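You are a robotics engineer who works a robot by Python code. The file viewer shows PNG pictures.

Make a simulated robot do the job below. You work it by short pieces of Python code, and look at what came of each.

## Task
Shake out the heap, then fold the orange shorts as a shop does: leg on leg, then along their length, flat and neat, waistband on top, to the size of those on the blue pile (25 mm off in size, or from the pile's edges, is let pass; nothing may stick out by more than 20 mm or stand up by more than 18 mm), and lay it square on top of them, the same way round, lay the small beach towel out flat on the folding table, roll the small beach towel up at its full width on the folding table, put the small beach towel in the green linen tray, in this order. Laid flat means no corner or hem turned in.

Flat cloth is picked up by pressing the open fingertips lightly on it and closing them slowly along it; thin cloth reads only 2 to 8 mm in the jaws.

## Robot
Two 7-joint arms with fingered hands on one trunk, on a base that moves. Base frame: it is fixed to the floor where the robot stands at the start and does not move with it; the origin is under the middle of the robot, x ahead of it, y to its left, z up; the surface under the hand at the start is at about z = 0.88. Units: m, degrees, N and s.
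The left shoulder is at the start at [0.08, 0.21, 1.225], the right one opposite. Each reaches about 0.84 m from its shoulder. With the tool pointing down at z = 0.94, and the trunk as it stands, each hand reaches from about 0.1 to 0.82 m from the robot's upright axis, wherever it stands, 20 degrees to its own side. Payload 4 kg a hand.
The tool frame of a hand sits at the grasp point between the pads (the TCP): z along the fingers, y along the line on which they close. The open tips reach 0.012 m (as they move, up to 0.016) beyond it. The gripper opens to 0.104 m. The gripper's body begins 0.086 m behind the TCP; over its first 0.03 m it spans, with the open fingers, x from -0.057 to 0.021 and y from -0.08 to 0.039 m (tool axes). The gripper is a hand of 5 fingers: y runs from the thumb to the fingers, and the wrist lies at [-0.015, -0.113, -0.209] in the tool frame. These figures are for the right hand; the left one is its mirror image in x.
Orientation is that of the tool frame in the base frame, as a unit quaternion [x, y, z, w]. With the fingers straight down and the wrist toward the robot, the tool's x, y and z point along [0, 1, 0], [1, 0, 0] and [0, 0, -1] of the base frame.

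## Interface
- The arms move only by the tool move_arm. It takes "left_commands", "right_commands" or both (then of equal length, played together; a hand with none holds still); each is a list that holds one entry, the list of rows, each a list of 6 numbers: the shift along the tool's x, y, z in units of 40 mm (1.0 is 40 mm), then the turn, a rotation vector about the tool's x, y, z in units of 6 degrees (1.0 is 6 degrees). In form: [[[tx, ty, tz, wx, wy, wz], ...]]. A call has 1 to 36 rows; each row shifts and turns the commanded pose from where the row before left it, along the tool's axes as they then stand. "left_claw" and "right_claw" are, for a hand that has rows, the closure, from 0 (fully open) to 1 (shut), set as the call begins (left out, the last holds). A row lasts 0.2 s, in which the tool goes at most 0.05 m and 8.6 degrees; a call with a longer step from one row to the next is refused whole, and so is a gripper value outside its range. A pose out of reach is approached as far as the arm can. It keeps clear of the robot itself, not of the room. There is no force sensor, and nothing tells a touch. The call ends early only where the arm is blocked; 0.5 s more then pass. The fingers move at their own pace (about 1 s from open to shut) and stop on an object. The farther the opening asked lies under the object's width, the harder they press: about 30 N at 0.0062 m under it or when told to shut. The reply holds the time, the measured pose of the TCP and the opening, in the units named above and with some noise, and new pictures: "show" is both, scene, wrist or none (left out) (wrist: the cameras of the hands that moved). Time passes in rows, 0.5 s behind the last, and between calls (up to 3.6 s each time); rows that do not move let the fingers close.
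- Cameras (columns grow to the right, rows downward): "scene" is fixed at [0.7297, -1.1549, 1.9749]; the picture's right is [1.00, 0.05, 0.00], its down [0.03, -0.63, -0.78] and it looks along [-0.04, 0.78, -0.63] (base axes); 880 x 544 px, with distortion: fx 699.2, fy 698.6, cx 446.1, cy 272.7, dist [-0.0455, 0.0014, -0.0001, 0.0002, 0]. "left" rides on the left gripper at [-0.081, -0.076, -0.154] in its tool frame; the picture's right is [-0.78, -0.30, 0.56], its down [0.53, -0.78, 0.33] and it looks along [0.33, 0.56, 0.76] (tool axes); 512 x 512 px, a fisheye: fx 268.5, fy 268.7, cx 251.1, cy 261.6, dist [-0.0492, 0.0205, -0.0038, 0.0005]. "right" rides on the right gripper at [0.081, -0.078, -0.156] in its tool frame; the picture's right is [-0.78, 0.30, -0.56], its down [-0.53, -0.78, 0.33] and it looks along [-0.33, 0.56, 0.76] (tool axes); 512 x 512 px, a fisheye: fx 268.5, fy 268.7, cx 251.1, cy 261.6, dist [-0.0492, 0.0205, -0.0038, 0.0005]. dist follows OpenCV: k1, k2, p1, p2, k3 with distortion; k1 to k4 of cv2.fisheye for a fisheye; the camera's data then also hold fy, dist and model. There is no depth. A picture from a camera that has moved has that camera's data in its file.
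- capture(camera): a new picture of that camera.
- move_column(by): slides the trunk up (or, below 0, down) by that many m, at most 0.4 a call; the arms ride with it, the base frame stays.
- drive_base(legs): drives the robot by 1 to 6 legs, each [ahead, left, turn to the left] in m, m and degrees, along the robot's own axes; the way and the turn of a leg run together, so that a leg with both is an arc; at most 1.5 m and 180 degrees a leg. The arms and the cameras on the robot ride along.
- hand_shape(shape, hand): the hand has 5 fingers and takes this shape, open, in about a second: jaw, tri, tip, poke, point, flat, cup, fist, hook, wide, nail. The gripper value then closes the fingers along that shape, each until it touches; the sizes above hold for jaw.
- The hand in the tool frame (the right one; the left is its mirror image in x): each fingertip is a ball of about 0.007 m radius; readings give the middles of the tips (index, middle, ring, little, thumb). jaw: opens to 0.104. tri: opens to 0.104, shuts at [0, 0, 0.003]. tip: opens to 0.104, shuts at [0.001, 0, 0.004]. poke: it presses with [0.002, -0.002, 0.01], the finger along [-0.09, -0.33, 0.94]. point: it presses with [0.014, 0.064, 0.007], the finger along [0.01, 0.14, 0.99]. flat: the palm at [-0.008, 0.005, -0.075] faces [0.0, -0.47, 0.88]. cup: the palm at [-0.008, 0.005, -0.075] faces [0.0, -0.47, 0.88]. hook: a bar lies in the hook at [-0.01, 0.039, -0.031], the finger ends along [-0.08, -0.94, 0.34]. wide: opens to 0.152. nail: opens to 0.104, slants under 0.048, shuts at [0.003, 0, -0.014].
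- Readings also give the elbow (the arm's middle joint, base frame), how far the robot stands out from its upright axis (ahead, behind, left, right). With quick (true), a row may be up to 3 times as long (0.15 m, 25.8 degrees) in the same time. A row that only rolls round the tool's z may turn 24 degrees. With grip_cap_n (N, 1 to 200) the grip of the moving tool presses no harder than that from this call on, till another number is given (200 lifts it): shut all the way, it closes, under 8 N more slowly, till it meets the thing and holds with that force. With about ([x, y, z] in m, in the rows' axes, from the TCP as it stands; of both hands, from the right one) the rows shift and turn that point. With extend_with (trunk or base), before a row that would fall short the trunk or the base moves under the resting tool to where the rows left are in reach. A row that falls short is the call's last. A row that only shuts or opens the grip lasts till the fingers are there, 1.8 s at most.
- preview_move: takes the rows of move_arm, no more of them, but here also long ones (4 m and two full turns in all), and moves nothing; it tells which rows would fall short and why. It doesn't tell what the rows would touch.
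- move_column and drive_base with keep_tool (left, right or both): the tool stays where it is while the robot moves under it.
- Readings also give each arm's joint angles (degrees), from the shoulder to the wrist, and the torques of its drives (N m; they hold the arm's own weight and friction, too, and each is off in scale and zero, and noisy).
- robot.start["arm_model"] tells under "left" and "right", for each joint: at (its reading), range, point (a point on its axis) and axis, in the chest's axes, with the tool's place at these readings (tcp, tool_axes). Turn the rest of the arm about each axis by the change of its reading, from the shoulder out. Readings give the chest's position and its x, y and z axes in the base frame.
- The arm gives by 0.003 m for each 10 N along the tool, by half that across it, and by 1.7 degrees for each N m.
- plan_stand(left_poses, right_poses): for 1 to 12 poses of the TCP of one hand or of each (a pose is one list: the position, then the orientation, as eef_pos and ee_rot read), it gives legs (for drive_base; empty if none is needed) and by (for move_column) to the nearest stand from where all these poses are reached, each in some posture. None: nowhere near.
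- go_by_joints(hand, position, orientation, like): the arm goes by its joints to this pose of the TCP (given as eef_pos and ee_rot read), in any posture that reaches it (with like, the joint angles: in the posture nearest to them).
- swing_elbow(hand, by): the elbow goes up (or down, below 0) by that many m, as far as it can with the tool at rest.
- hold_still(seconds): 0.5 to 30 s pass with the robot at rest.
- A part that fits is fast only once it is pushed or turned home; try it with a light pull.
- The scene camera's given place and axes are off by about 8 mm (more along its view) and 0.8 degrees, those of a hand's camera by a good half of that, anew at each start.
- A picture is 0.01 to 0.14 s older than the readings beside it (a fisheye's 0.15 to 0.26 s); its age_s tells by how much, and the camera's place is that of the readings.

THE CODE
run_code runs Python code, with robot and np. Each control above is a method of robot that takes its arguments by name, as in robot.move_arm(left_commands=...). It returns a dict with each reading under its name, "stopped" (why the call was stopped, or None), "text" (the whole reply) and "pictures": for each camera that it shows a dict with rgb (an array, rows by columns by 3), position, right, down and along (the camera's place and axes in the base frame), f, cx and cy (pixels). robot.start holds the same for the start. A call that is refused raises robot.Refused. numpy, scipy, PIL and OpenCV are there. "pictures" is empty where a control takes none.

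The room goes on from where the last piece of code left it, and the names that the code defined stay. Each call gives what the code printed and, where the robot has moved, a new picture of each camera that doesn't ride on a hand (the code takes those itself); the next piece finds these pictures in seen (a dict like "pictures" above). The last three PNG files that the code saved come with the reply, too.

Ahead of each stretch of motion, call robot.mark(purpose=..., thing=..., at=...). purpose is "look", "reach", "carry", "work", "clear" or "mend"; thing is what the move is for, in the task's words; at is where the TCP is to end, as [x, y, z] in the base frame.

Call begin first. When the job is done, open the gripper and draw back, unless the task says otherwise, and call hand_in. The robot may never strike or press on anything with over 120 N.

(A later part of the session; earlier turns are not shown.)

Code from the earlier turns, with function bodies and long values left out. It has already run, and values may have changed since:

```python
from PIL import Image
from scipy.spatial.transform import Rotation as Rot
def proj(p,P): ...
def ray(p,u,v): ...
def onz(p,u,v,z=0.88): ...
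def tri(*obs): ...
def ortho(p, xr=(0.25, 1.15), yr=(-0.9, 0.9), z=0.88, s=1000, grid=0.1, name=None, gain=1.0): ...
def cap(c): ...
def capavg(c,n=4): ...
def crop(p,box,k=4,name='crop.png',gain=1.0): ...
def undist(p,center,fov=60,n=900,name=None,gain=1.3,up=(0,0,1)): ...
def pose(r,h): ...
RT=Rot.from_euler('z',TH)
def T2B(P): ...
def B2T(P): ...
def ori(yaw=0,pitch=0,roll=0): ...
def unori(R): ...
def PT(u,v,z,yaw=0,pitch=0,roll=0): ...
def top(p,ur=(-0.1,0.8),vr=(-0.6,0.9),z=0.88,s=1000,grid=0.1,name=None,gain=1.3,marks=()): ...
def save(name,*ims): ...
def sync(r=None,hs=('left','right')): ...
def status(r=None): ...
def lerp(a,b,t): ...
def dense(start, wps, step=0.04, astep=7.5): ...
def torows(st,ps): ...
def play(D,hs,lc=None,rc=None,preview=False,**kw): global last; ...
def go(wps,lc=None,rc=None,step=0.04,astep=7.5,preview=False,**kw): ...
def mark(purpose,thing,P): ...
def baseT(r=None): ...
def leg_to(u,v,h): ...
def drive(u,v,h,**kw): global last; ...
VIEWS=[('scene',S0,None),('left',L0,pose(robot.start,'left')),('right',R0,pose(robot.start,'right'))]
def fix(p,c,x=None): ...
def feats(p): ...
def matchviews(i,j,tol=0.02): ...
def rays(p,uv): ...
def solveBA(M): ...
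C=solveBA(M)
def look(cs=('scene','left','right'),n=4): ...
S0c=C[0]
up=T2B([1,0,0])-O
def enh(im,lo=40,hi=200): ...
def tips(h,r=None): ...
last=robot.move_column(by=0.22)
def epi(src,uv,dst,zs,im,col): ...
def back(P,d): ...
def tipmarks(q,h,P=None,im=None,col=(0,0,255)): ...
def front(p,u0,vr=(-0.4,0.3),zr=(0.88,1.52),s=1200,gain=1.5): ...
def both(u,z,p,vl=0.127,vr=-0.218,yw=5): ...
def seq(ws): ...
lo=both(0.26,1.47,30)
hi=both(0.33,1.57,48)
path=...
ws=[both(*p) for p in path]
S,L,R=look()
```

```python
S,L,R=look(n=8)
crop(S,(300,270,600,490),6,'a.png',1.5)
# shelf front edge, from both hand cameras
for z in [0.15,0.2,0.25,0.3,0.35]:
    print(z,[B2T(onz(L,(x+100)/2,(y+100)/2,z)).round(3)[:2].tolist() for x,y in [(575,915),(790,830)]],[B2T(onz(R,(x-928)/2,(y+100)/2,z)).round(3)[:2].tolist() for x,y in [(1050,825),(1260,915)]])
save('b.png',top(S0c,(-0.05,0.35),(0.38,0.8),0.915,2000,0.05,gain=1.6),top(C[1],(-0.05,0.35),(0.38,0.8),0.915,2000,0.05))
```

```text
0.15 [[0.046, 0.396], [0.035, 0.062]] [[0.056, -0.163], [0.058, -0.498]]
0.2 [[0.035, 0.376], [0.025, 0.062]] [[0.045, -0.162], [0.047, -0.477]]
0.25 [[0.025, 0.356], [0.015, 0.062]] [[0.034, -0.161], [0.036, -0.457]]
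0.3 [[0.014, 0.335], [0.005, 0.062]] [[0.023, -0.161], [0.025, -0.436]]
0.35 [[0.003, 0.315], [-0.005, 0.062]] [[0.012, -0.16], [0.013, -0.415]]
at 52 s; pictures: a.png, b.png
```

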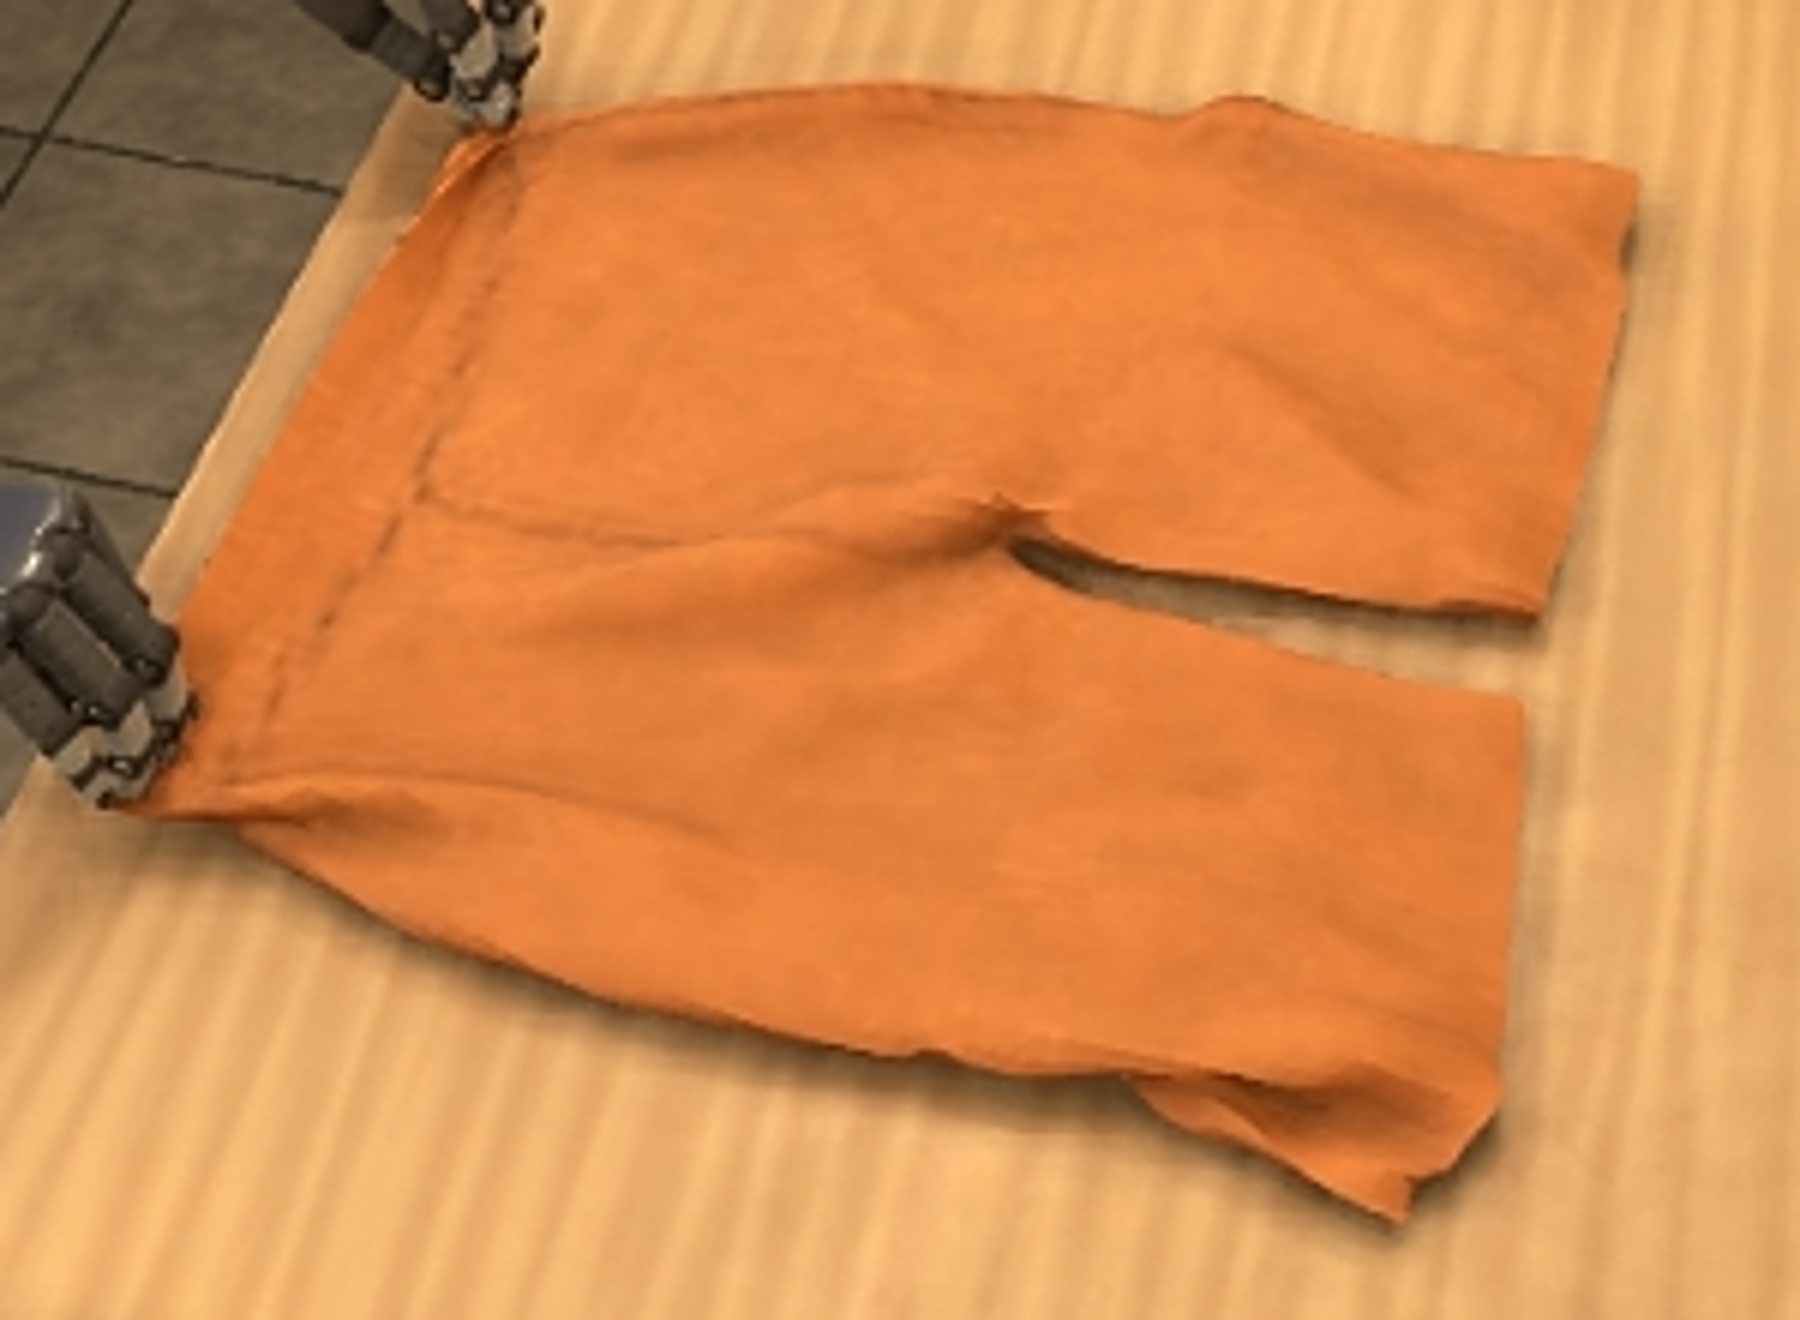

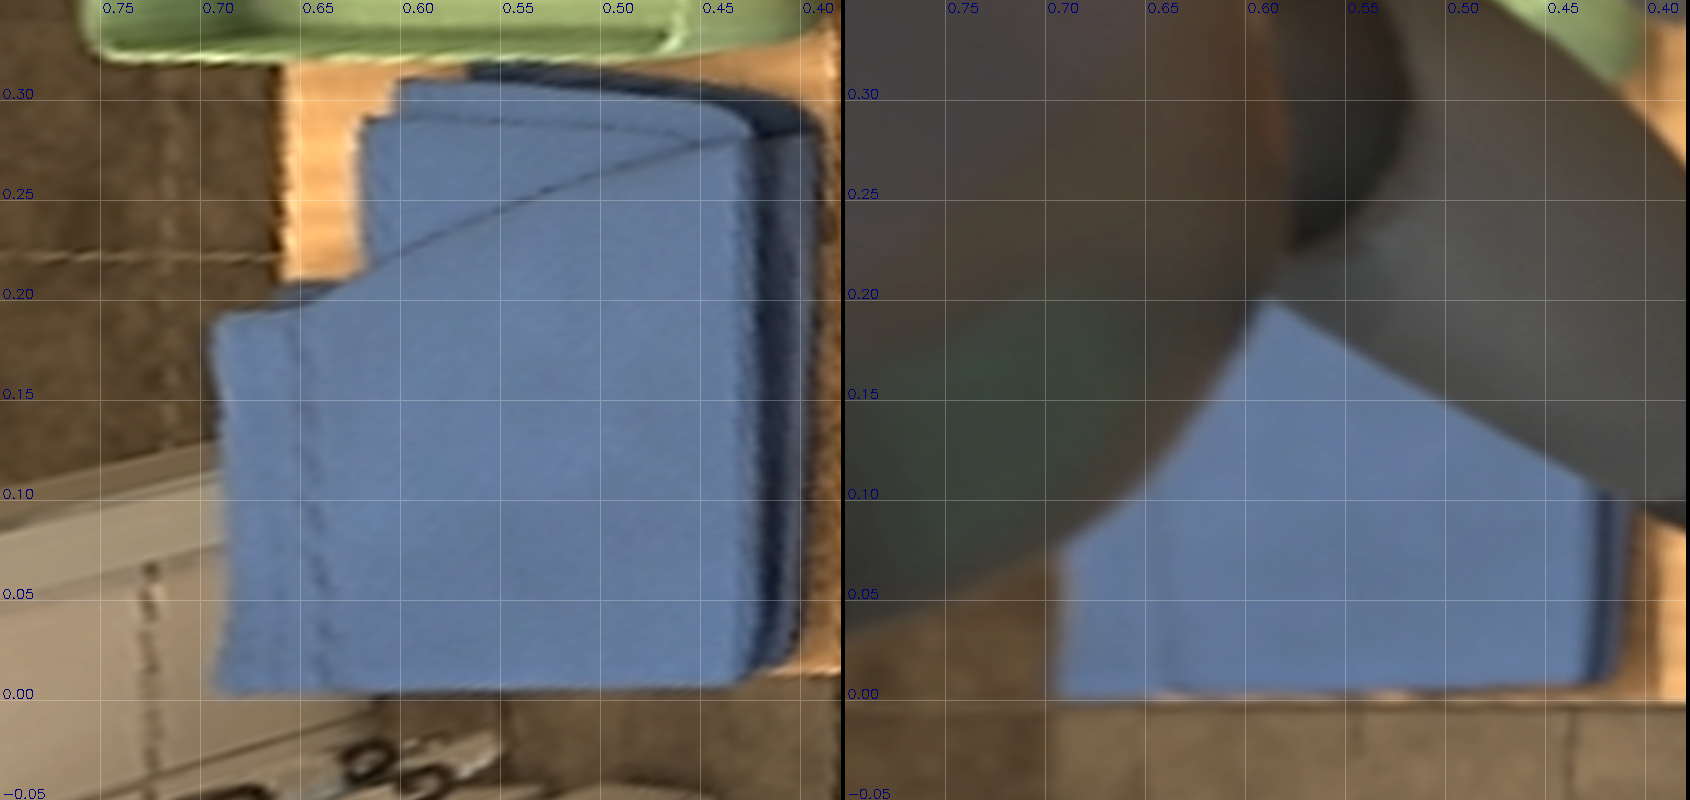

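```python
AM=robot.start['arm_model']
def fk(h,q,full=False):
    m=AM[h];Rr=np.eye(3);t=np.zeros(3);pts=[];ax=[]
    for i in range(7):
        a=np.array(m['axis'][i]);p=np.array(m['point'][i])
        pts.append(Rr@p+t);ax.append(Rr@a)
        Ri=Rot.from_rotvec(a/np.linalg.norm(a)*np.radians(q[i]-m['at'][i])).as_matrix()
        t=t+Rr@(p-Ri@p);Rr=Rr@Ri
    P=Rr@np.array(m['tcp'])+t;Q=Rr@np.array(m['tool_axes']).T
    return (P,Q,np.array(pts),np.array(ax)) if full else (P,Q)
def chest(bu,bv,hd,z): return T2B([bu,bv,z]),RT*Rot.from_euler('z',hd,degrees=True)
def ik(h,P,st,q0=None,it=80):
    cp,cR=chest(*st);tp=cR.inv().apply(P[0]-cp)-[0.005,0,0];tR=(cR.inv()*P[1]).as_matrix()
    rg=np.array(AM[h]['range']);q=np.array(q0 if q0 is not None else [20,60,-45,70,40,-70,25],float)
    for k in range(it):
        p,Q,pts,ax=fk(h,q,True)
        e=np.r_[tp-p,0.25*Rot.from_matrix(tR@Q.T).as_rotvec()]
        J=np.vstack([np.cross(ax,p-pts).T,0.25*ax.T])
        free=np.ones(7)
        for _ in range(2):
            Jf=J*free;dq=Jf.T@np.linalg.solve(Jf@Jf.T+1e-3*np.eye(6),e)
            free[((q<=rg[:,0]+1)&(dq<0))|((q>=rg[:,1]-1)&(dq>0))]=0
        dq=np.degrees(dq);dq*=min(1,15/np.abs(dq).max()) if np.abs(dq).max()>0 else 1
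        q=np.clip(q+dq,rg[:,0]+1,rg[:,1]-1)
        if np.linalg.norm(e)<2e-4: break
    return q,np.linalg.norm(e),B2T(cR.apply(pts)+cp)
def test(h,P,st,q0=None):
    q,e,pts=ik(h,P,st,q0);print(h,B2T(P[0]).round(3),'err',round(e*1000,1),'q',q.round().astype(int).tolist(),'elbow',pts[3].round(2),'wrist',pts[5].round(2));return q
st=(-0.304,-0.07,0,1.444)
test('left',pose(last,'left'),st,last['left_joint angles'])
def ori2(yaw,pitch,lean,ldir=0):
    # lean: tips the fingers toward table direction ldir
    ax=RT.apply([np.sin(np.radians(ldir)),-np.cos(np.radians(ldir)),0])
    return Rot.from_rotvec(ax*np.radians(lean))*ori(yaw,pitch,0)
def PL(u,v,z,yaw,pitch,lean=0,ldir=0): return (T2B([u,v,z]),ori2(yaw,pitch,lean,ldir))
for st in [(-0.295,-0.07,0,1.17),(-0.295,-0.1,25,1.17),(-0.3,-0.2,40,1.17)]:
    print(st)
    for ln in [20,35]:
        test('right',PL(0.46,-0.29,0.895,80,15,ln),st)
        test('right',PL(0.46,0.21,0.895,80,-15,ln),st)
    test('left',PL(0.05,0.14,0.895,-80,25,0),st)
    test('left',PL(0.05,-0.23,0.895,-80,-20,0),st)
```

```text
left [0.041 0.126 0.901] err 0.1 q [-42, -35, 10, 77, 46, 35, -25] elbow [-0.37  0.26  1.21] wrist [-0.18  0.16  1.  ]
(-0.295, -0.07, 0, 1.17)
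right [ 0.46  -0.29   0.895] err 28.5 q [17, 78, -34, 3, 92, -73, -118] elbow [ 0.06 -0.37  1.09] wrist [ 0.35 -0.44  1.06]
right [0.46  0.21  0.895] err 113.0 q [-35, 82, -51, 3, 56, -38, -50] elbow [ 0.03 -0.12  1.12] wrist [0.26 0.07 1.1 ]
right [ 0.46  -0.29   0.895] err 5.9 q [18, 75, -34, 3, 101, -71, -134] elbow [ 0.05 -0.38  1.08] wrist [ 0.34 -0.45  1.03]
right [0.46  0.21  0.895] err 85.7 q [-37, 80, -56, 3, 49, -29, -45] elbow [ 0.03 -0.12  1.11] wrist [0.25 0.08 1.07]
left [0.05  0.14  0.895] err 0.1 q [79, 21, -51, 104, 87, -112, -71] elbow [-0.22  0.24  0.89] wrist [0.03 0.33 1.04]
left [ 0.05  -0.23   0.895] err 0.0 q [-15, 63, -64, 80, 56, -91, 4] elbow [0.04 0.09 1.03] wrist [ 0.05 -0.19  1.13]
(-0.295, -0.1, 25, 1.17)
right [ 0.46  -0.29   0.895] err 0.1 q [55, 66, -36, 30, 90, -81, -107] elbow [ 0.09 -0.4   1.03] wrist [ 0.38 -0.46  1.05]
right [0.46  0.21  0.895] err 49.4 q [-12, 83, -50, 3, 53, -46, -46] elbow [ 0.11 -0.09  1.12] wrist [0.33 0.11 1.11]
right [ 0.46  -0.29   0.895] err 0.1 q [62, 57, -39, 44, 94, -73, -116] elbow [ 0.05 -0.41  0.99] wrist [ 0.35 -0.46  1.03]
right [0.46  0.21  0.895] err 20.5 q [-15, 81, -56, 3, 45, -37, -39] elbow [ 0.1  -0.08  1.11] wrist [0.31 0.13 1.08]
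left [0.05  0.14  0.895] err 0.1 q [40, 39, -52, 84, 95, -98, -74] elbow [-0.25  0.29  0.93] wrist [0.03 0.33 1.04]
left [ 0.05  -0.23   0.895] err 0.2 q [-37, 70, -65, 64, 64, -85, -12] elbow [-0.04  0.08  1.06] wrist [ 0.05 -0.19  1.13]
(-0.3, -0.2, 40, 1.17)
right [ 0.46  -0.29   0.895] err 0.1 q [72, 56, -37, 50, 85, -78, -95] elbow [ 0.09 -0.45  0.99] wrist [ 0.38 -0.46  1.05]
right [0.46  0.21  0.895] err 58.8 q [-2, 82, -50, 3, 49, -45, -40] elbow [ 0.12 -0.12  1.12] wrist [0.33 0.1  1.1 ]
right [ 0.46  -0.29   0.895] err 0.0 q [79, 49, -42, 61, 89, -69, -106] elbow [ 0.05 -0.46  0.96] wrist [ 0.35 -0.46  1.03]
right [0.46  0.21  0.895] err 32.9 q [-5, 81, -56, 3, 39, -37, -31] elbow [ 0.11 -0.11  1.11] wrist [0.3  0.12 1.08]
left [0.05  0.14  0.895] err 0.0 q [16, 58, -47, 48, 100, -103, -92] elbow [-0.25  0.22  1.  ] wrist [0.03 0.33 1.04]
left [ 0.05  -0.23   0.895] err 0.0 q [-35, 70, -67, 66, 69, -86, -25] elbow [-0.1   0.05  1.06] wrist [ 0.05 -0.2   1.13]
at 52 s; pictures: none, as the robot has not moved
```

```python
ws=[both(0.04,0.907,36),both(0.032,0.912,36),both(0.01,0.922,36),both(-0.005,0.95,33)]
mark('clear','orange shorts',ws[-1][1])
play(seq(ws),['left','right'],lc=0.65,rc=0.65);status()
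pl=PT(0.27,0.22,1.30,0,15);pr=PT(0.27,-0.36,1.30,0,15)
go([(pl,pr)],preview=True)
S,=look(('scene',))
crop(S,(300,270,600,490),6,'a.png',1.5);
```

```text
left T [-7.000e-04  1.280e-01  9.488e-01] ypr [-5.  33.4 -0.1] err mm [ 4.3  1.  -1.2] ang 0.4 w 0.035 J [-33, -46, 5, 93, 48, 30, -32] elb [-0.42  0.26  1.25]
right T [-0.0067 -0.2189  0.9519] ypr [ 5.2 32.9  0. ] err mm [-1.7 -0.9  1.9] ang 0.2 w 0.0369 J [-16, -44, -5, 94, 37, 25, -33] elb [-0.43 -0.34  1.24]
base T [-0.304 -0.07 ] -0.1 chest z 1.4442 t 54.5 stopped None
every row is in reach
left fingertips at the last pose, as now bent (base frame): [[0.786, 0.147, 1.301], [0.789, 0.163, 1.301], [0.792, 0.18, 1.305], [0.793, 0.195, 1.317], [0.737, 0.163, 1.288]]
right fingertips at the last pose, as now bent (base frame): [[0.665, -0.407, 1.304], [0.661, -0.423, 1.305], [0.657, -0.439, 1.308], [0.653, -0.455, 1.32], [0.615, -0.402, 1.292]]
at 55 s; pictures: scene, a.png
```

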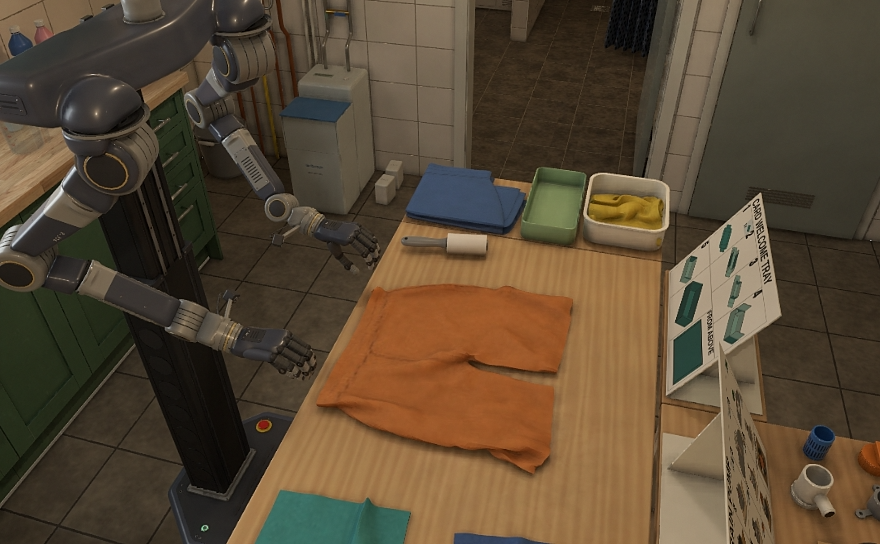

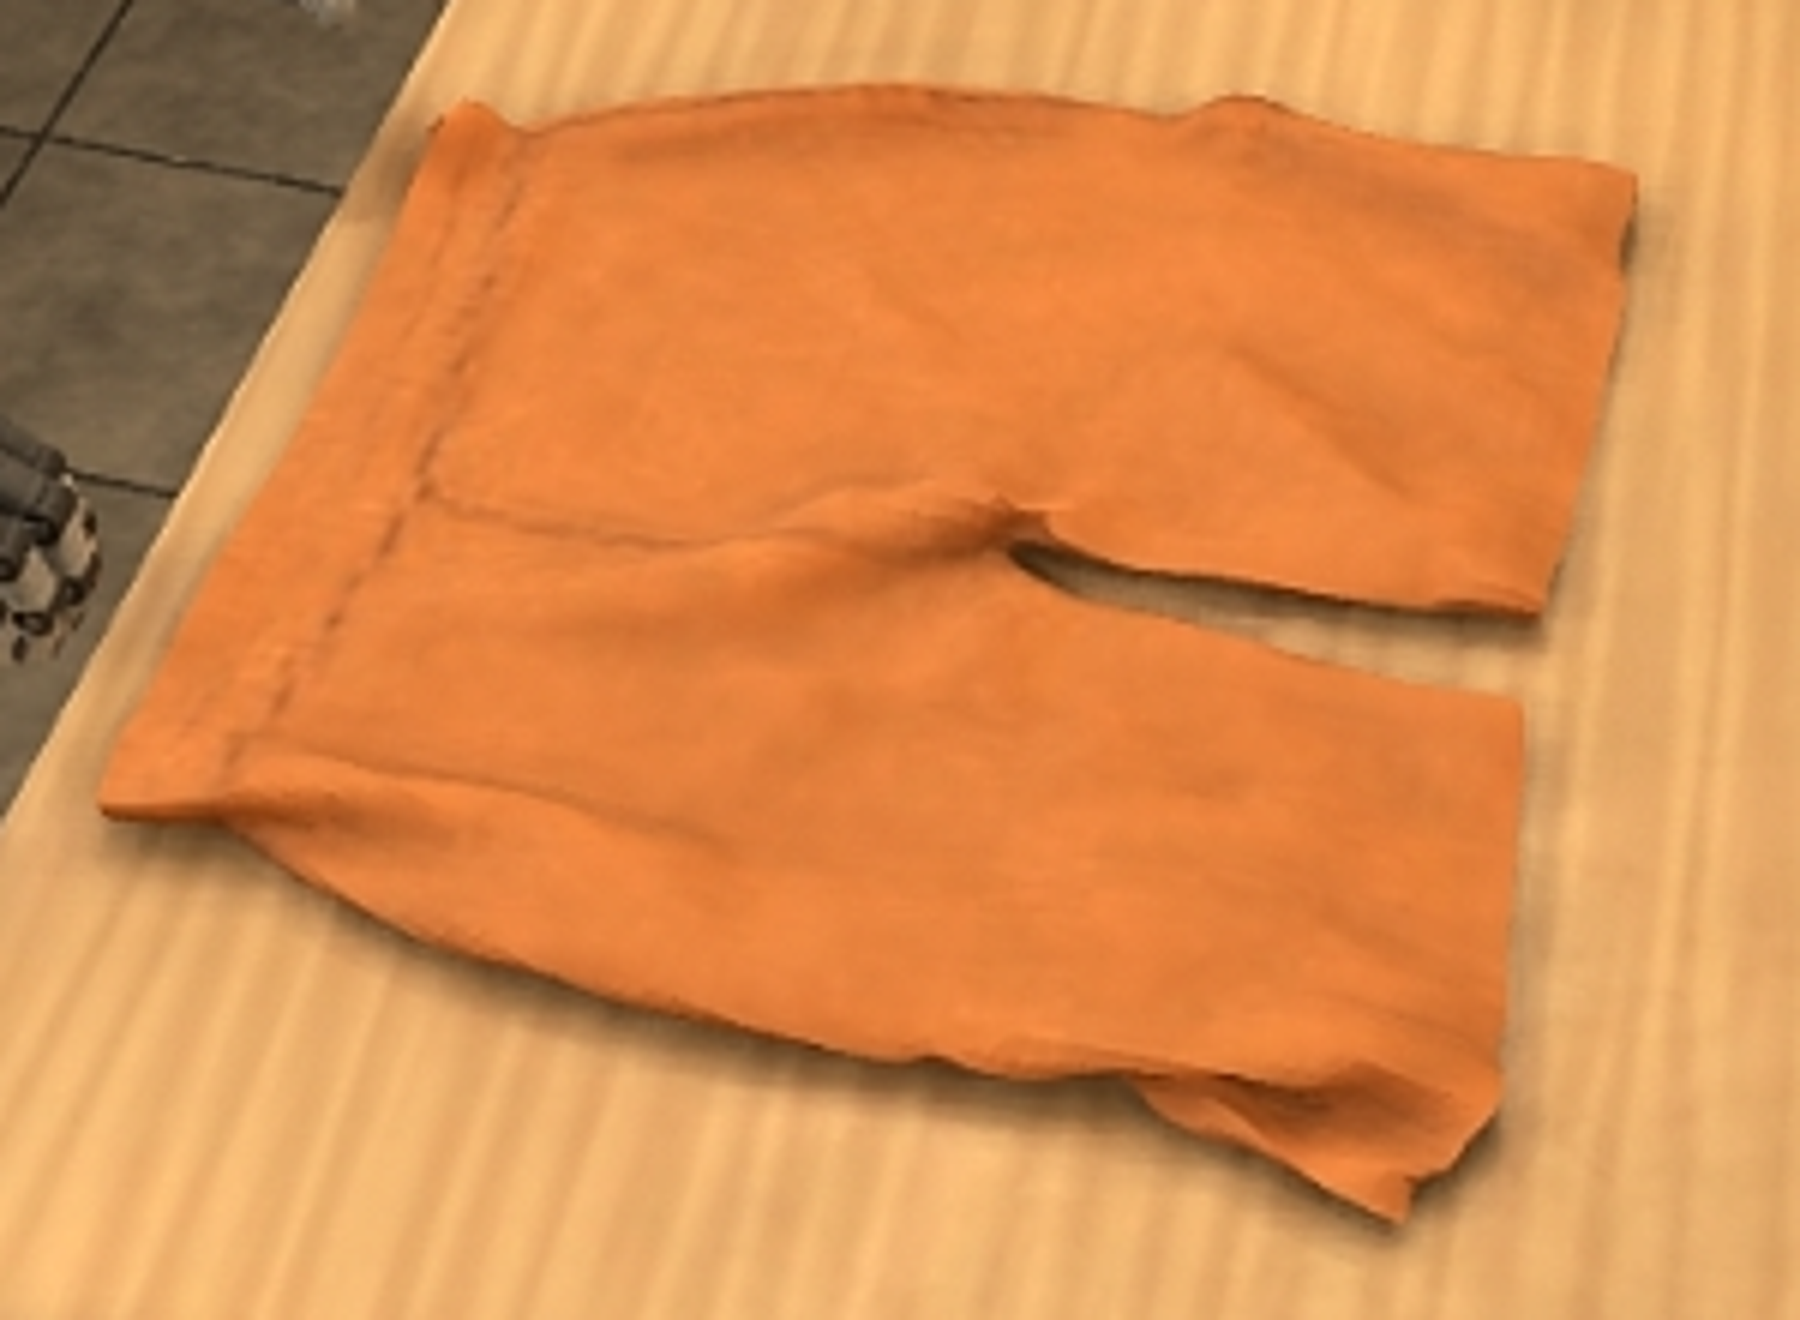

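```python
L,R=look(('left','right'))
a=undist(R,T2B([0.04,-0.19,0.89]),55,900,gain=1.7);b=undist(L,T2B([0.04,0.1,0.89]),55,900,gain=1.4)
save('a.png',b['rgb'][150:750],a['rgb'][150:750])
```

```text
at 55 s; pictures: a.png
```

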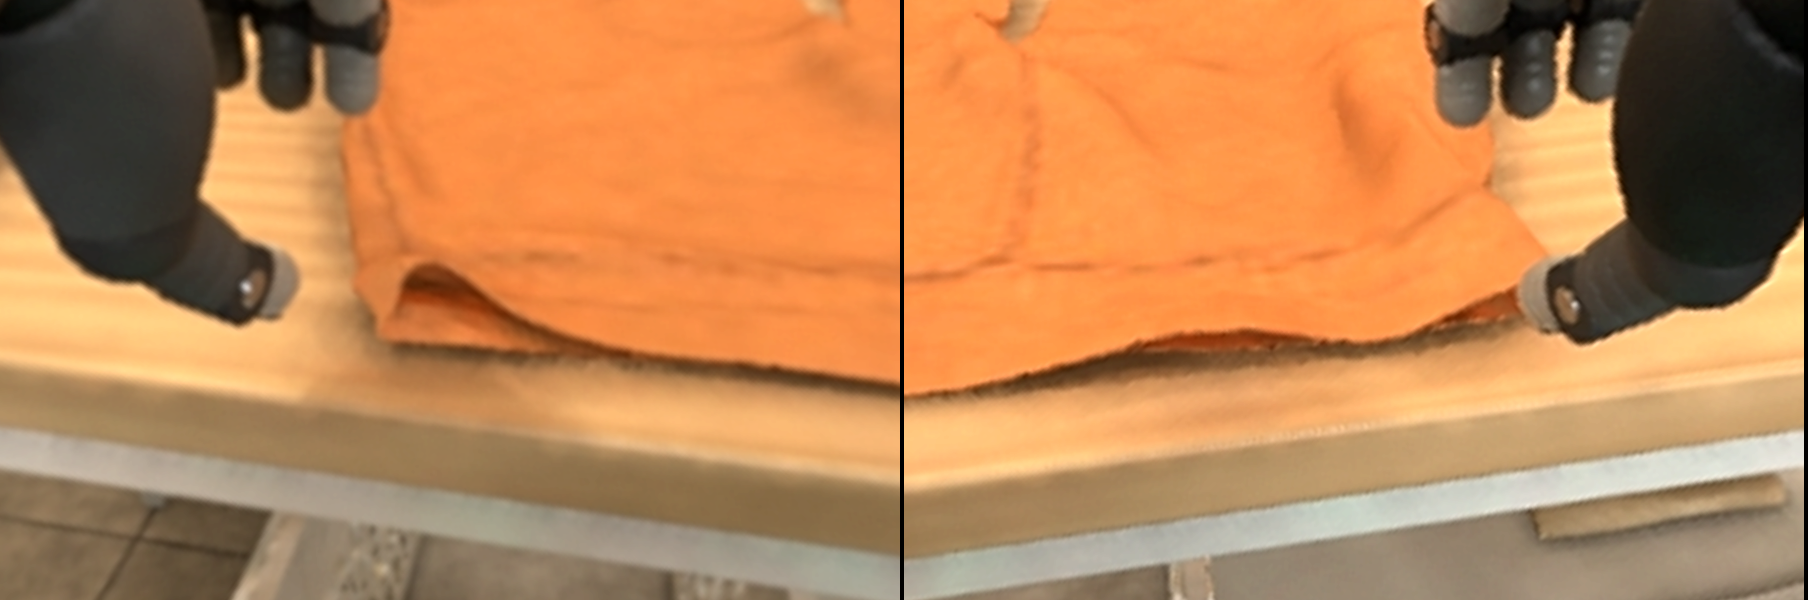

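```python
sync()
pl=PT(0.33,0.21,1.05,5,20);pr=PT(0.33,-0.33,1.05,5,20)
go([(pl,pr)],preview=True)
mark('reach','orange shorts',PT(0.47,-0.28,0.9))
go([(pl,pr)],step=0.048)
last=robot.move_column(by=-0.25,keep_tool='both');sync();status()
S,L,R=look()
save('a.png',top(L,(0.15,0.55),(-0.1,0.3),0.888,2000,0.05,gain=1.1),top(R,(0.15,0.55),(-0.38,0.02),0.888,2000,0.05))
```

```text
every row is in reach
left fingertips at the last pose, as now bent (base frame): [[0.84, 0.126, 1.053], [0.842, 0.143, 1.052], [0.843, 0.16, 1.056], [0.842, 0.175, 1.068], [0.791, 0.138, 1.036]]
right fingertips at the last pose, as now bent (base frame): [[0.73, -0.387, 1.055], [0.728, -0.404, 1.056], [0.725, -0.42, 1.059], [0.722, -0.436, 1.071], [0.682, -0.387, 1.038]]
left T [0.3293 0.2099 1.046 ] ypr [ 4.9 19.6  0.2] err mm [0. 0. 0.] ang 0.0 w 0.035 J [12, 44, -2, 95, 6, -82, -3] elb [-0.03  0.18  0.97]
right T [ 0.3322 -0.3273  1.0505] ypr [ 5.  20.1  0.1] err mm [0. 0. 0.] ang 0.0 w 0.0369 J [10, 46, 3, 93, 13, -83, -13] elb [-0.03 -0.31  0.97]
base T [-0.304 -0.07 ] -0.1 chest z 1.1947 t 61.6 stopped None
at 62 s; pictures: scene, a.png
```

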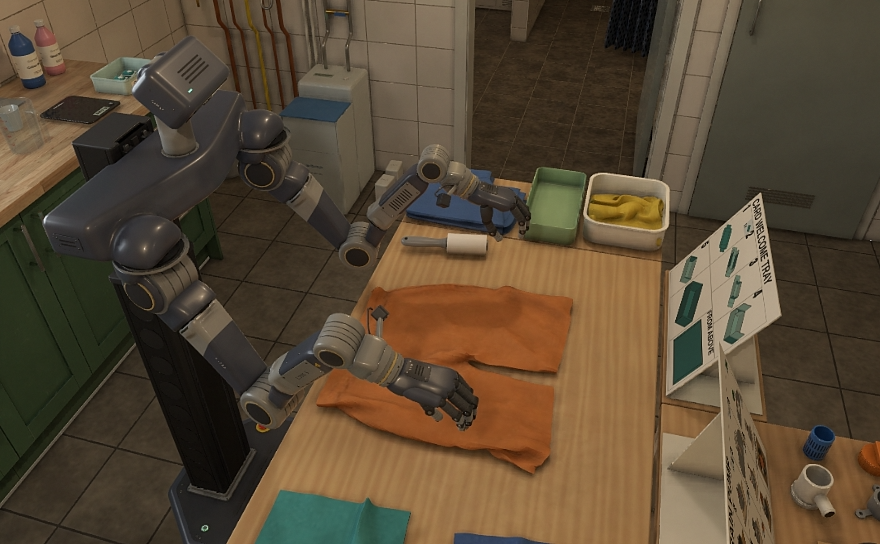

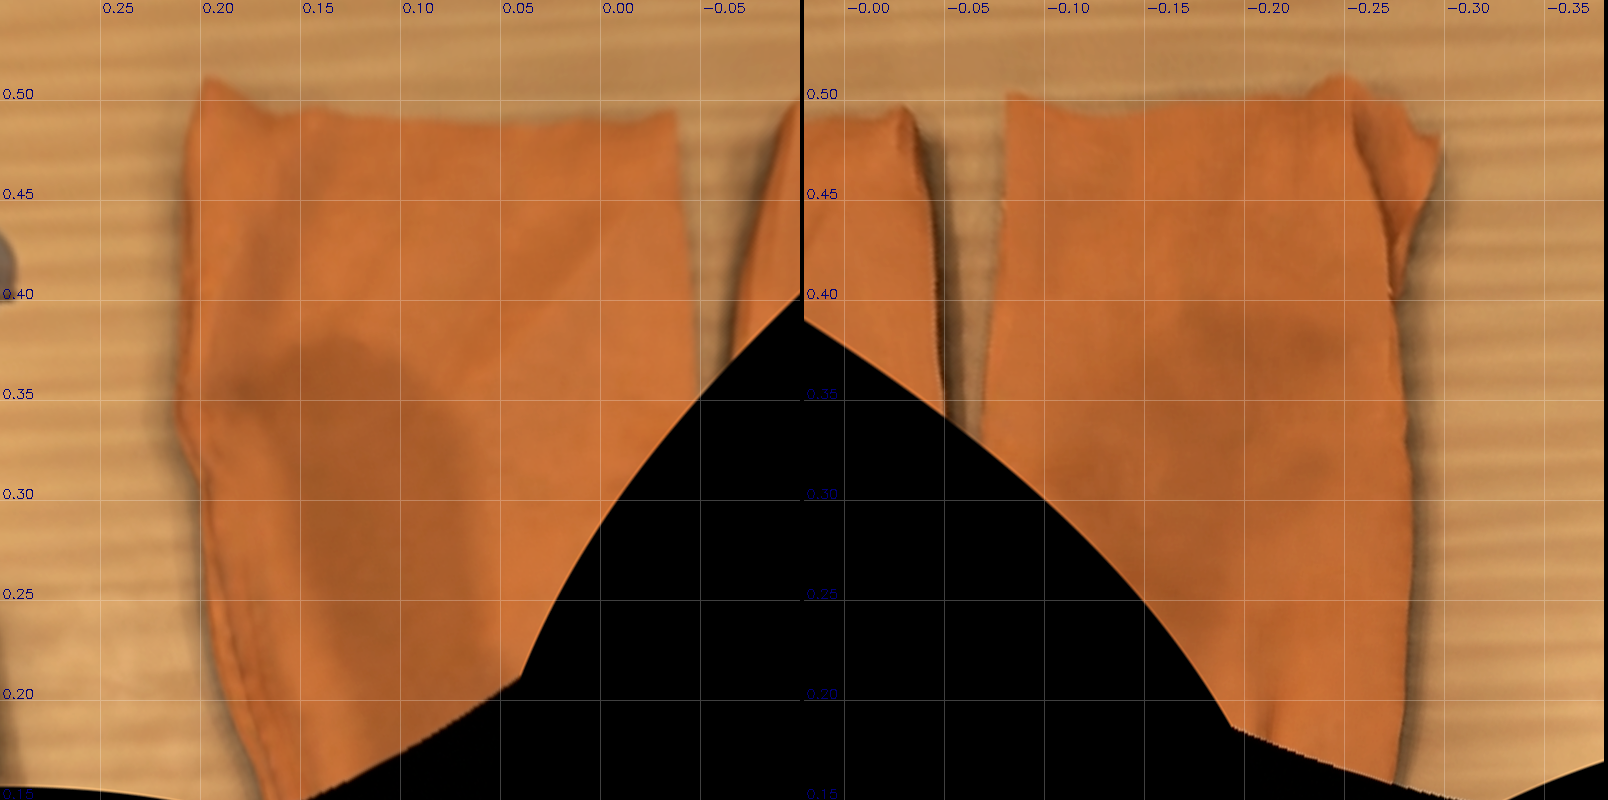

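```python
def triT(*obs):
    # obs: (picture, u, v, z of the top view)
    X,e=tri(*[(p,*proj(p,T2B([u,v,z]))) for p,u,v,z in obs]);print(B2T(X).round(4),np.round(e,4));return B2T(X)
S1=fix([v for v in VIEWS if v[0]=='scene'][-2][1],'scene')
save('a.png',top(S,(0.3,0.55),(0.1,0.3),0.888,3000,0.05),top(S,(0.3,0.55),(-0.38,-0.18),0.888,3000,0.05),top(R,(0.3,0.55),(-0.38,-0.18),0.888,3000,0.05))
triT((L,0.511,0.197,0.888),(S,0.492,0.217,0.886))
triT((R,0.481,-0.298,0.888),(S,0.480,-0.293,0.886))
triT((R,0.512,-0.247,0.888),(S,0.5,-0.243,0.886))
triT((L,0.494,-0.038,0.888),(S,0.486,-0.03,0.886),(R,0.497,-0.03,0.888))
triT((R,0.503,-0.082,0.888),(S,0.487,-0.072,0.886))
```

```text
[0.492  0.1925 0.9061] [0.0008 0.0008]
[ 0.4796 -0.2971  0.8905] [0.001 0.001]
[ 0.5009 -0.2487  0.8964] [0.0018 0.0018]
[ 0.4877 -0.0359  0.8943] [0.0012 0.002  0.0019]
[ 0.4872 -0.0902  0.904 ] [0.0015 0.0015]
at 62 s; pictures: a.png
```

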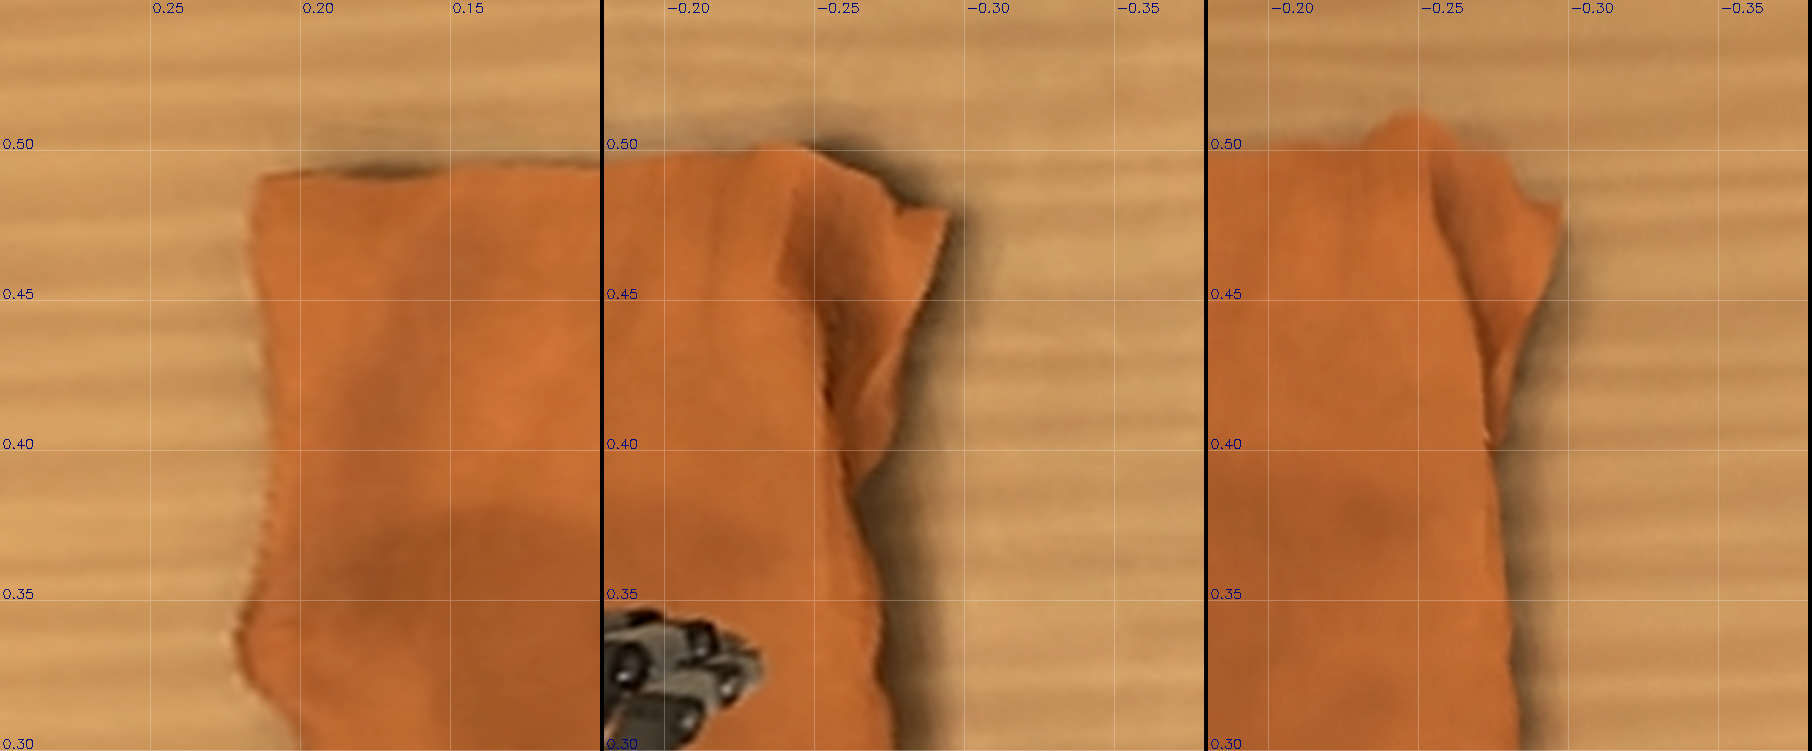

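```python
st=(-0.304,-0.07,35,1.195)
q0=last['right_joint angles']
for yw,pt in [(-30,-15),(-10,-15),(0,-10)]:
    q=test('right',PT(0.472,-0.288,0.895,yw,pt),st,q0);test('right',PT(0.465,-0.355,0.93,yw,pt),st,q)
q=test('right',PT(0.332,-0.327,1.05,5,20),st,q0)
print('fold')
for st,vr,vl,pt in [((-0.304,0.13,35,1.195),0.19,0.13,-15),((-0.304,0.13,35,1.195),0.28,0.2,-15),((-0.304,-0.12,35,1.195),-0.27,-0.17,25)]:
    for ln in [10,25]: test('right',PL(0.465,vr,0.9,80,pt,ln),st)
    test('left',PL(0.05,vl,0.9,-80,-pt,0),st);test('left',PL(0.05,vl,0.9,85,pt,0),st)
```

```text
right [ 0.472 -0.288  0.895] err 0.0 q [38, 62, 15, 43, -20, -82, 16] elbow [ 0.13 -0.21  1.04] wrist [ 0.41 -0.28  1.13]
right [ 0.465 -0.355  0.93 ] err 0.1 q [45, 66, 16, 41, -19, -85, 9] elbow [ 0.14 -0.24  1.06] wrist [ 0.41 -0.34  1.16]
right [ 0.472 -0.288  0.895] err 0.0 q [41, 62, 12, 42, -9, -81, -4] elbow [ 0.13 -0.22  1.04] wrist [ 0.41 -0.3   1.13]
right [ 0.465 -0.355  0.93 ] err 0.1 q [48, 67, 13, 39, -8, -84, -11] elbow [ 0.14 -0.25  1.06] wrist [ 0.4  -0.36  1.16]
right [ 0.472 -0.288  0.895] err 0.1 q [42, 58, 12, 49, -3, -80, -16] elbow [ 0.12 -0.22  1.02] wrist [ 0.39 -0.31  1.12]
right [ 0.465 -0.355  0.93 ] err 0.1 q [49, 63, 13, 45, -2, -83, -23] elbow [ 0.13 -0.26  1.04] wrist [ 0.39 -0.37  1.16]
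right [ 0.332 -0.327  1.05 ] err 0.0 q [47, 40, 24, 108, 19, -100, -30] elbow [ 0.06 -0.23  0.96] wrist [ 0.15 -0.36  1.21]
fold
right [0.465 0.19  0.9  ] err 0.1 q [34, 72, -49, 32, 60, -73, -59] elbow [ 0.16 -0.01  1.09] wrist [0.43 0.13 1.13]
right [0.465 0.19  0.9  ] err 0.0 q [43, 63, -55, 55, 50, -64, -50] elbow [ 0.14 -0.05  1.05] wrist [0.37 0.13 1.11]
left [0.05 0.13 0.9 ] err 0.1 q [-3, 47, -65, 85, 79, -66, -47] elbow [-0.19  0.47  0.98] wrist [0.03 0.29 1.07]
left [0.05 0.13 0.9 ] err 0.0 q [-37, 72, -77, 67, 57, -114, 148] elbow [-0.08  0.35  1.1 ] wrist [0.03 0.07 1.13]
right [0.465 0.28  0.9  ] err 0.1 q [18, 79, -47, 12, 61, -66, -59] elbow [0.16 0.08 1.13] wrist [0.43 0.22 1.13]
right [0.465 0.28  0.9  ] err 0.0 q [29, 68, -55, 44, 49, -60, -44] elbow [0.15 0.01 1.07] wrist [0.37 0.22 1.11]
left [0.05 0.2  0.9 ] err 0.0 q [6, 45, -63, 86, 83, -74, -54] elbow [-0.22  0.5   0.98] wrist [0.03 0.36 1.07]
left [0.05 0.2  0.9 ] err 0.1 q [-24, 71, -80, 77, 57, -114, 146] elbow [-0.09  0.42  1.1 ] wrist [0.03 0.14 1.13]
right [ 0.465 -0.27   0.9  ] err 2.9 q [58, 73, -31, 3, 94, -89, -116] elbow [ 0.14 -0.37  1.09] wrist [ 0.41 -0.46  1.04]
right [ 0.465 -0.27   0.9  ] err 0.2 q [65, 62, -34, 25, 99, -83, -121] elbow [ 0.09 -0.39  1.04] wrist [ 0.38 -0.46  1.02]
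left [ 0.05 -0.17  0.9 ] err 0.2 q [-37, 70, -68, 62, 66, -87, -22] elbow [-0.08  0.1   1.08] wrist [ 0.06 -0.16  1.14]
left [ 0.05 -0.17  0.9 ] err 12.6 q [-89, 77, 118, 7, -163, -114, 128] elbow [-0.2  -0.15  1.14] wrist [ 0.   -0.35  1.05]
at 62 s; pictures: none, as the robot has not moved
```

```python
pr=PT(0.46,-0.295,0.99,-10,12)
mark('reach','orange shorts',PT(0.472,-0.288,0.895))
go([(None,pr)],rc=0.72,step=0.045)
drive(-0.304,-0.07,33,keep_tool='right');status()
pr=PT(0.482,-0.293,0.925,-25,-15)
go([(None,pr)],step=0.03);status();print(tips('right').round(4))
S,R=look(('scene','right'))
a=undist(R,T2B([0.47,-0.285,0.89]),45,800,up=up,gain=1.4)
save('a.png',a['rgb'],top(R,(0.35,0.55),(-0.38,-0.18),0.89,4000,0.02,marks=tips('right')))
```

```text
left T [0.0678 0.5138 1.0453] ypr [38.8 19.7  0.1] err mm [0. 0. 0.] ang 0.0 w 0.035 J [12, 44, -2, 95, 6, -82, -3] elb [-0.22  0.29  0.97]
right T [ 0.4616 -0.2849  0.989 ] ypr [-9.4 11.8  0. ] err mm [0. 0. 0.] ang 0.0 w 0.0278 J [35, 47, 13, 81, -5, -78, -7] elb [ 0.08 -0.2   0.98]
base T [-0.3   -0.067] 33.9 chest z 1.1943 t 69.0 stopped None
left T [0.0681 0.5136 1.0453] ypr [38.8 19.7  0.1] err mm [ 0.3 -0.3  0. ] ang 0.0 w 0.035 J [12, 44, -2, 95, 6, -82, -3] elb [-0.22  0.29  0.97]
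right T [ 0.4825 -0.2916  0.9247] ypr [-24.9 -15.2  -0. ] err mm [ 0.5  1.4 -0.3] ang 0.2 w 0.0278 J [38, 67, 14, 40, -17, -84, 12] elb [ 0.15 -0.21  1.06]
base T [-0.3   -0.067] 33.9 chest z 1.1943 t 71.1 stopped None
[[ 0.5027 -0.2945  0.9156]
 [ 0.4963 -0.3098  0.9149]
 [ 0.4906 -0.3255  0.9194]
 [ 0.4894 -0.3422  0.9295]
 [ 0.4609 -0.2815  0.9279]]
at 71 s; pictures: scene, a.png
```

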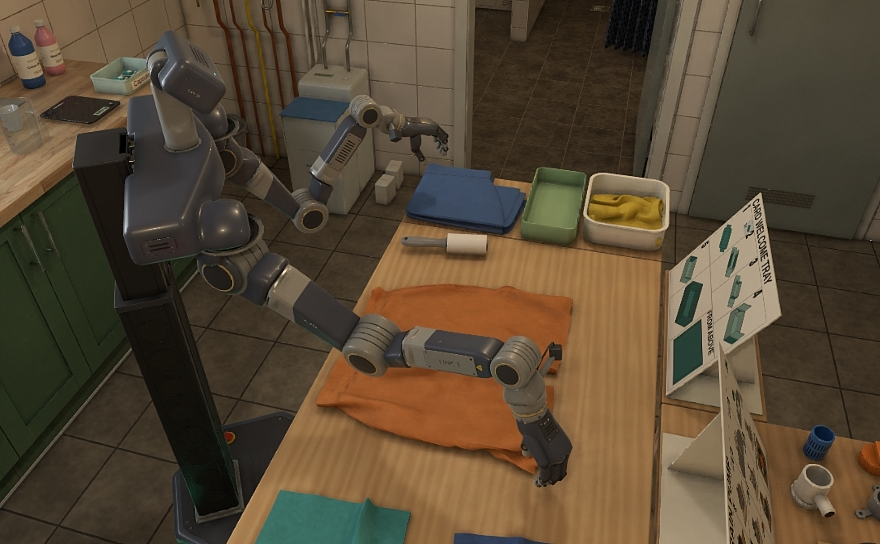

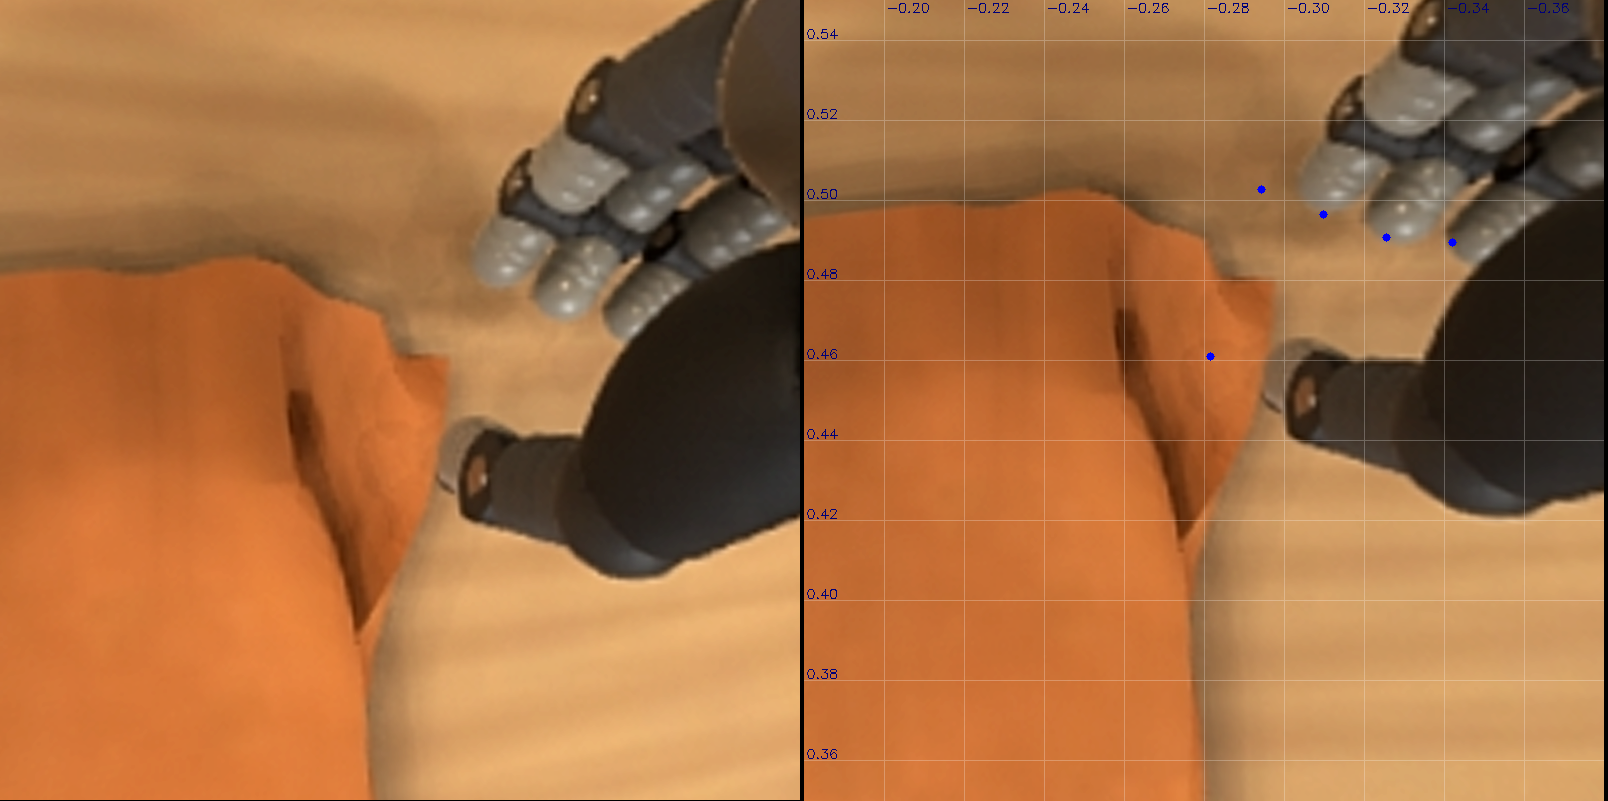

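```python
go([(None,PT(0.482,-0.294,0.897,-25,-15))],step=0.012);status();print(tips('right').round(4),last['right_joint torques'])
G=PT(0.470,-0.289,0.8925,-25,-15)
go([(None,G,0.005),(None,G),(None,G)],rc=1.0);status();print(tips('right').round(4))
mark('work','orange shorts',PT(0.465,-0.36,0.9))
go([(None,PT(0.472,-0.31,0.925,-20,-15)),(None,PT(0.468,-0.335,0.95,-15,-15))],step=0.02);status()
S,R=look(('scene','right'))
save('a.png',undist(R,T2B([0.40,-0.29,0.9]),65,800,up=up,gain=1.4)['rgb'],crop(S,(300,270,600,510),4,None,1.5))
```

```text
left T [0.0679 0.5137 1.0454] ypr [38.8 19.7  0.1] err mm [ 0.1 -0.2  0.1] ang 0.0 w 0.035 J [12, 44, -2, 95, 6, -82, -3] elb [-0.22  0.29  0.97]
right T [ 0.4812 -0.2935  0.8984] ypr [-24.9 -15.2  -0. ] err mm [-0.8  0.5  1.4] ang 0.2 w 0.0278 J [38, 64, 14, 40, -17, -81, 12] elb [ 0.14 -0.22  1.05]
base T [-0.3   -0.067] 33.9 chest z 1.1944 t 72.0 stopped None
[[ 0.5015 -0.2964  0.8893]
 [ 0.4951 -0.3117  0.8886]
 [ 0.4894 -0.3274  0.8931]
 [ 0.4882 -0.3441  0.9032]
 [ 0.4597 -0.2834  0.9016]] [-0.02, 14.11, -0.54, 4.66, -0.17, 0.48, 0.03]
left T [0.0678 0.5137 1.0453] ypr [38.8 19.7  0.1] err mm [ 0.  -0.1  0. ] ang 0.0 w 0.035 J [12, 44, -2, 95, 6, -82, -3] elb [-0.22  0.29  0.97]
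right T [ 0.4691 -0.2864  0.8941] ypr [-24.9 -15.2  -0. ] err mm [-0.9  2.6  1.6] ang 0.2 w 0.0 J [37, 61, 14, 45, -17, -83, 11] elb [ 0.14 -0.21  1.03]
base T [-0.3   -0.067] 33.9 chest z 1.1943 t 73.5 stopped None
[[ 0.4734 -0.2809  0.8889]
 [ 0.4623 -0.2963  0.8901]
 [ 0.4574 -0.3116  0.8946]
 [ 0.4582 -0.3282  0.9039]
 [ 0.4581 -0.2827  0.8934]]
left T [0.068  0.5134 1.0454] ypr [38.8 19.7  0.1] err mm [ 0.2 -0.5  0.1] ang 0.0 w 0.035 J [12, 44, -2, 95, 6, -82, -3] elb [-0.22  0.29  0.97]
right T [ 0.4684 -0.3342  0.9507] ypr [-15.3 -15.    0.1] err mm [0.4 0.8 0.7] ang 0.3 w 0.0 J [43, 68, 14, 43, -12, -88, -4] elb [ 0.15 -0.24  1.06]
base T [-0.3   -0.067] 33.9 chest z 1.1943 t 74.8 stopped None
at 75 s; pictures: scene
```

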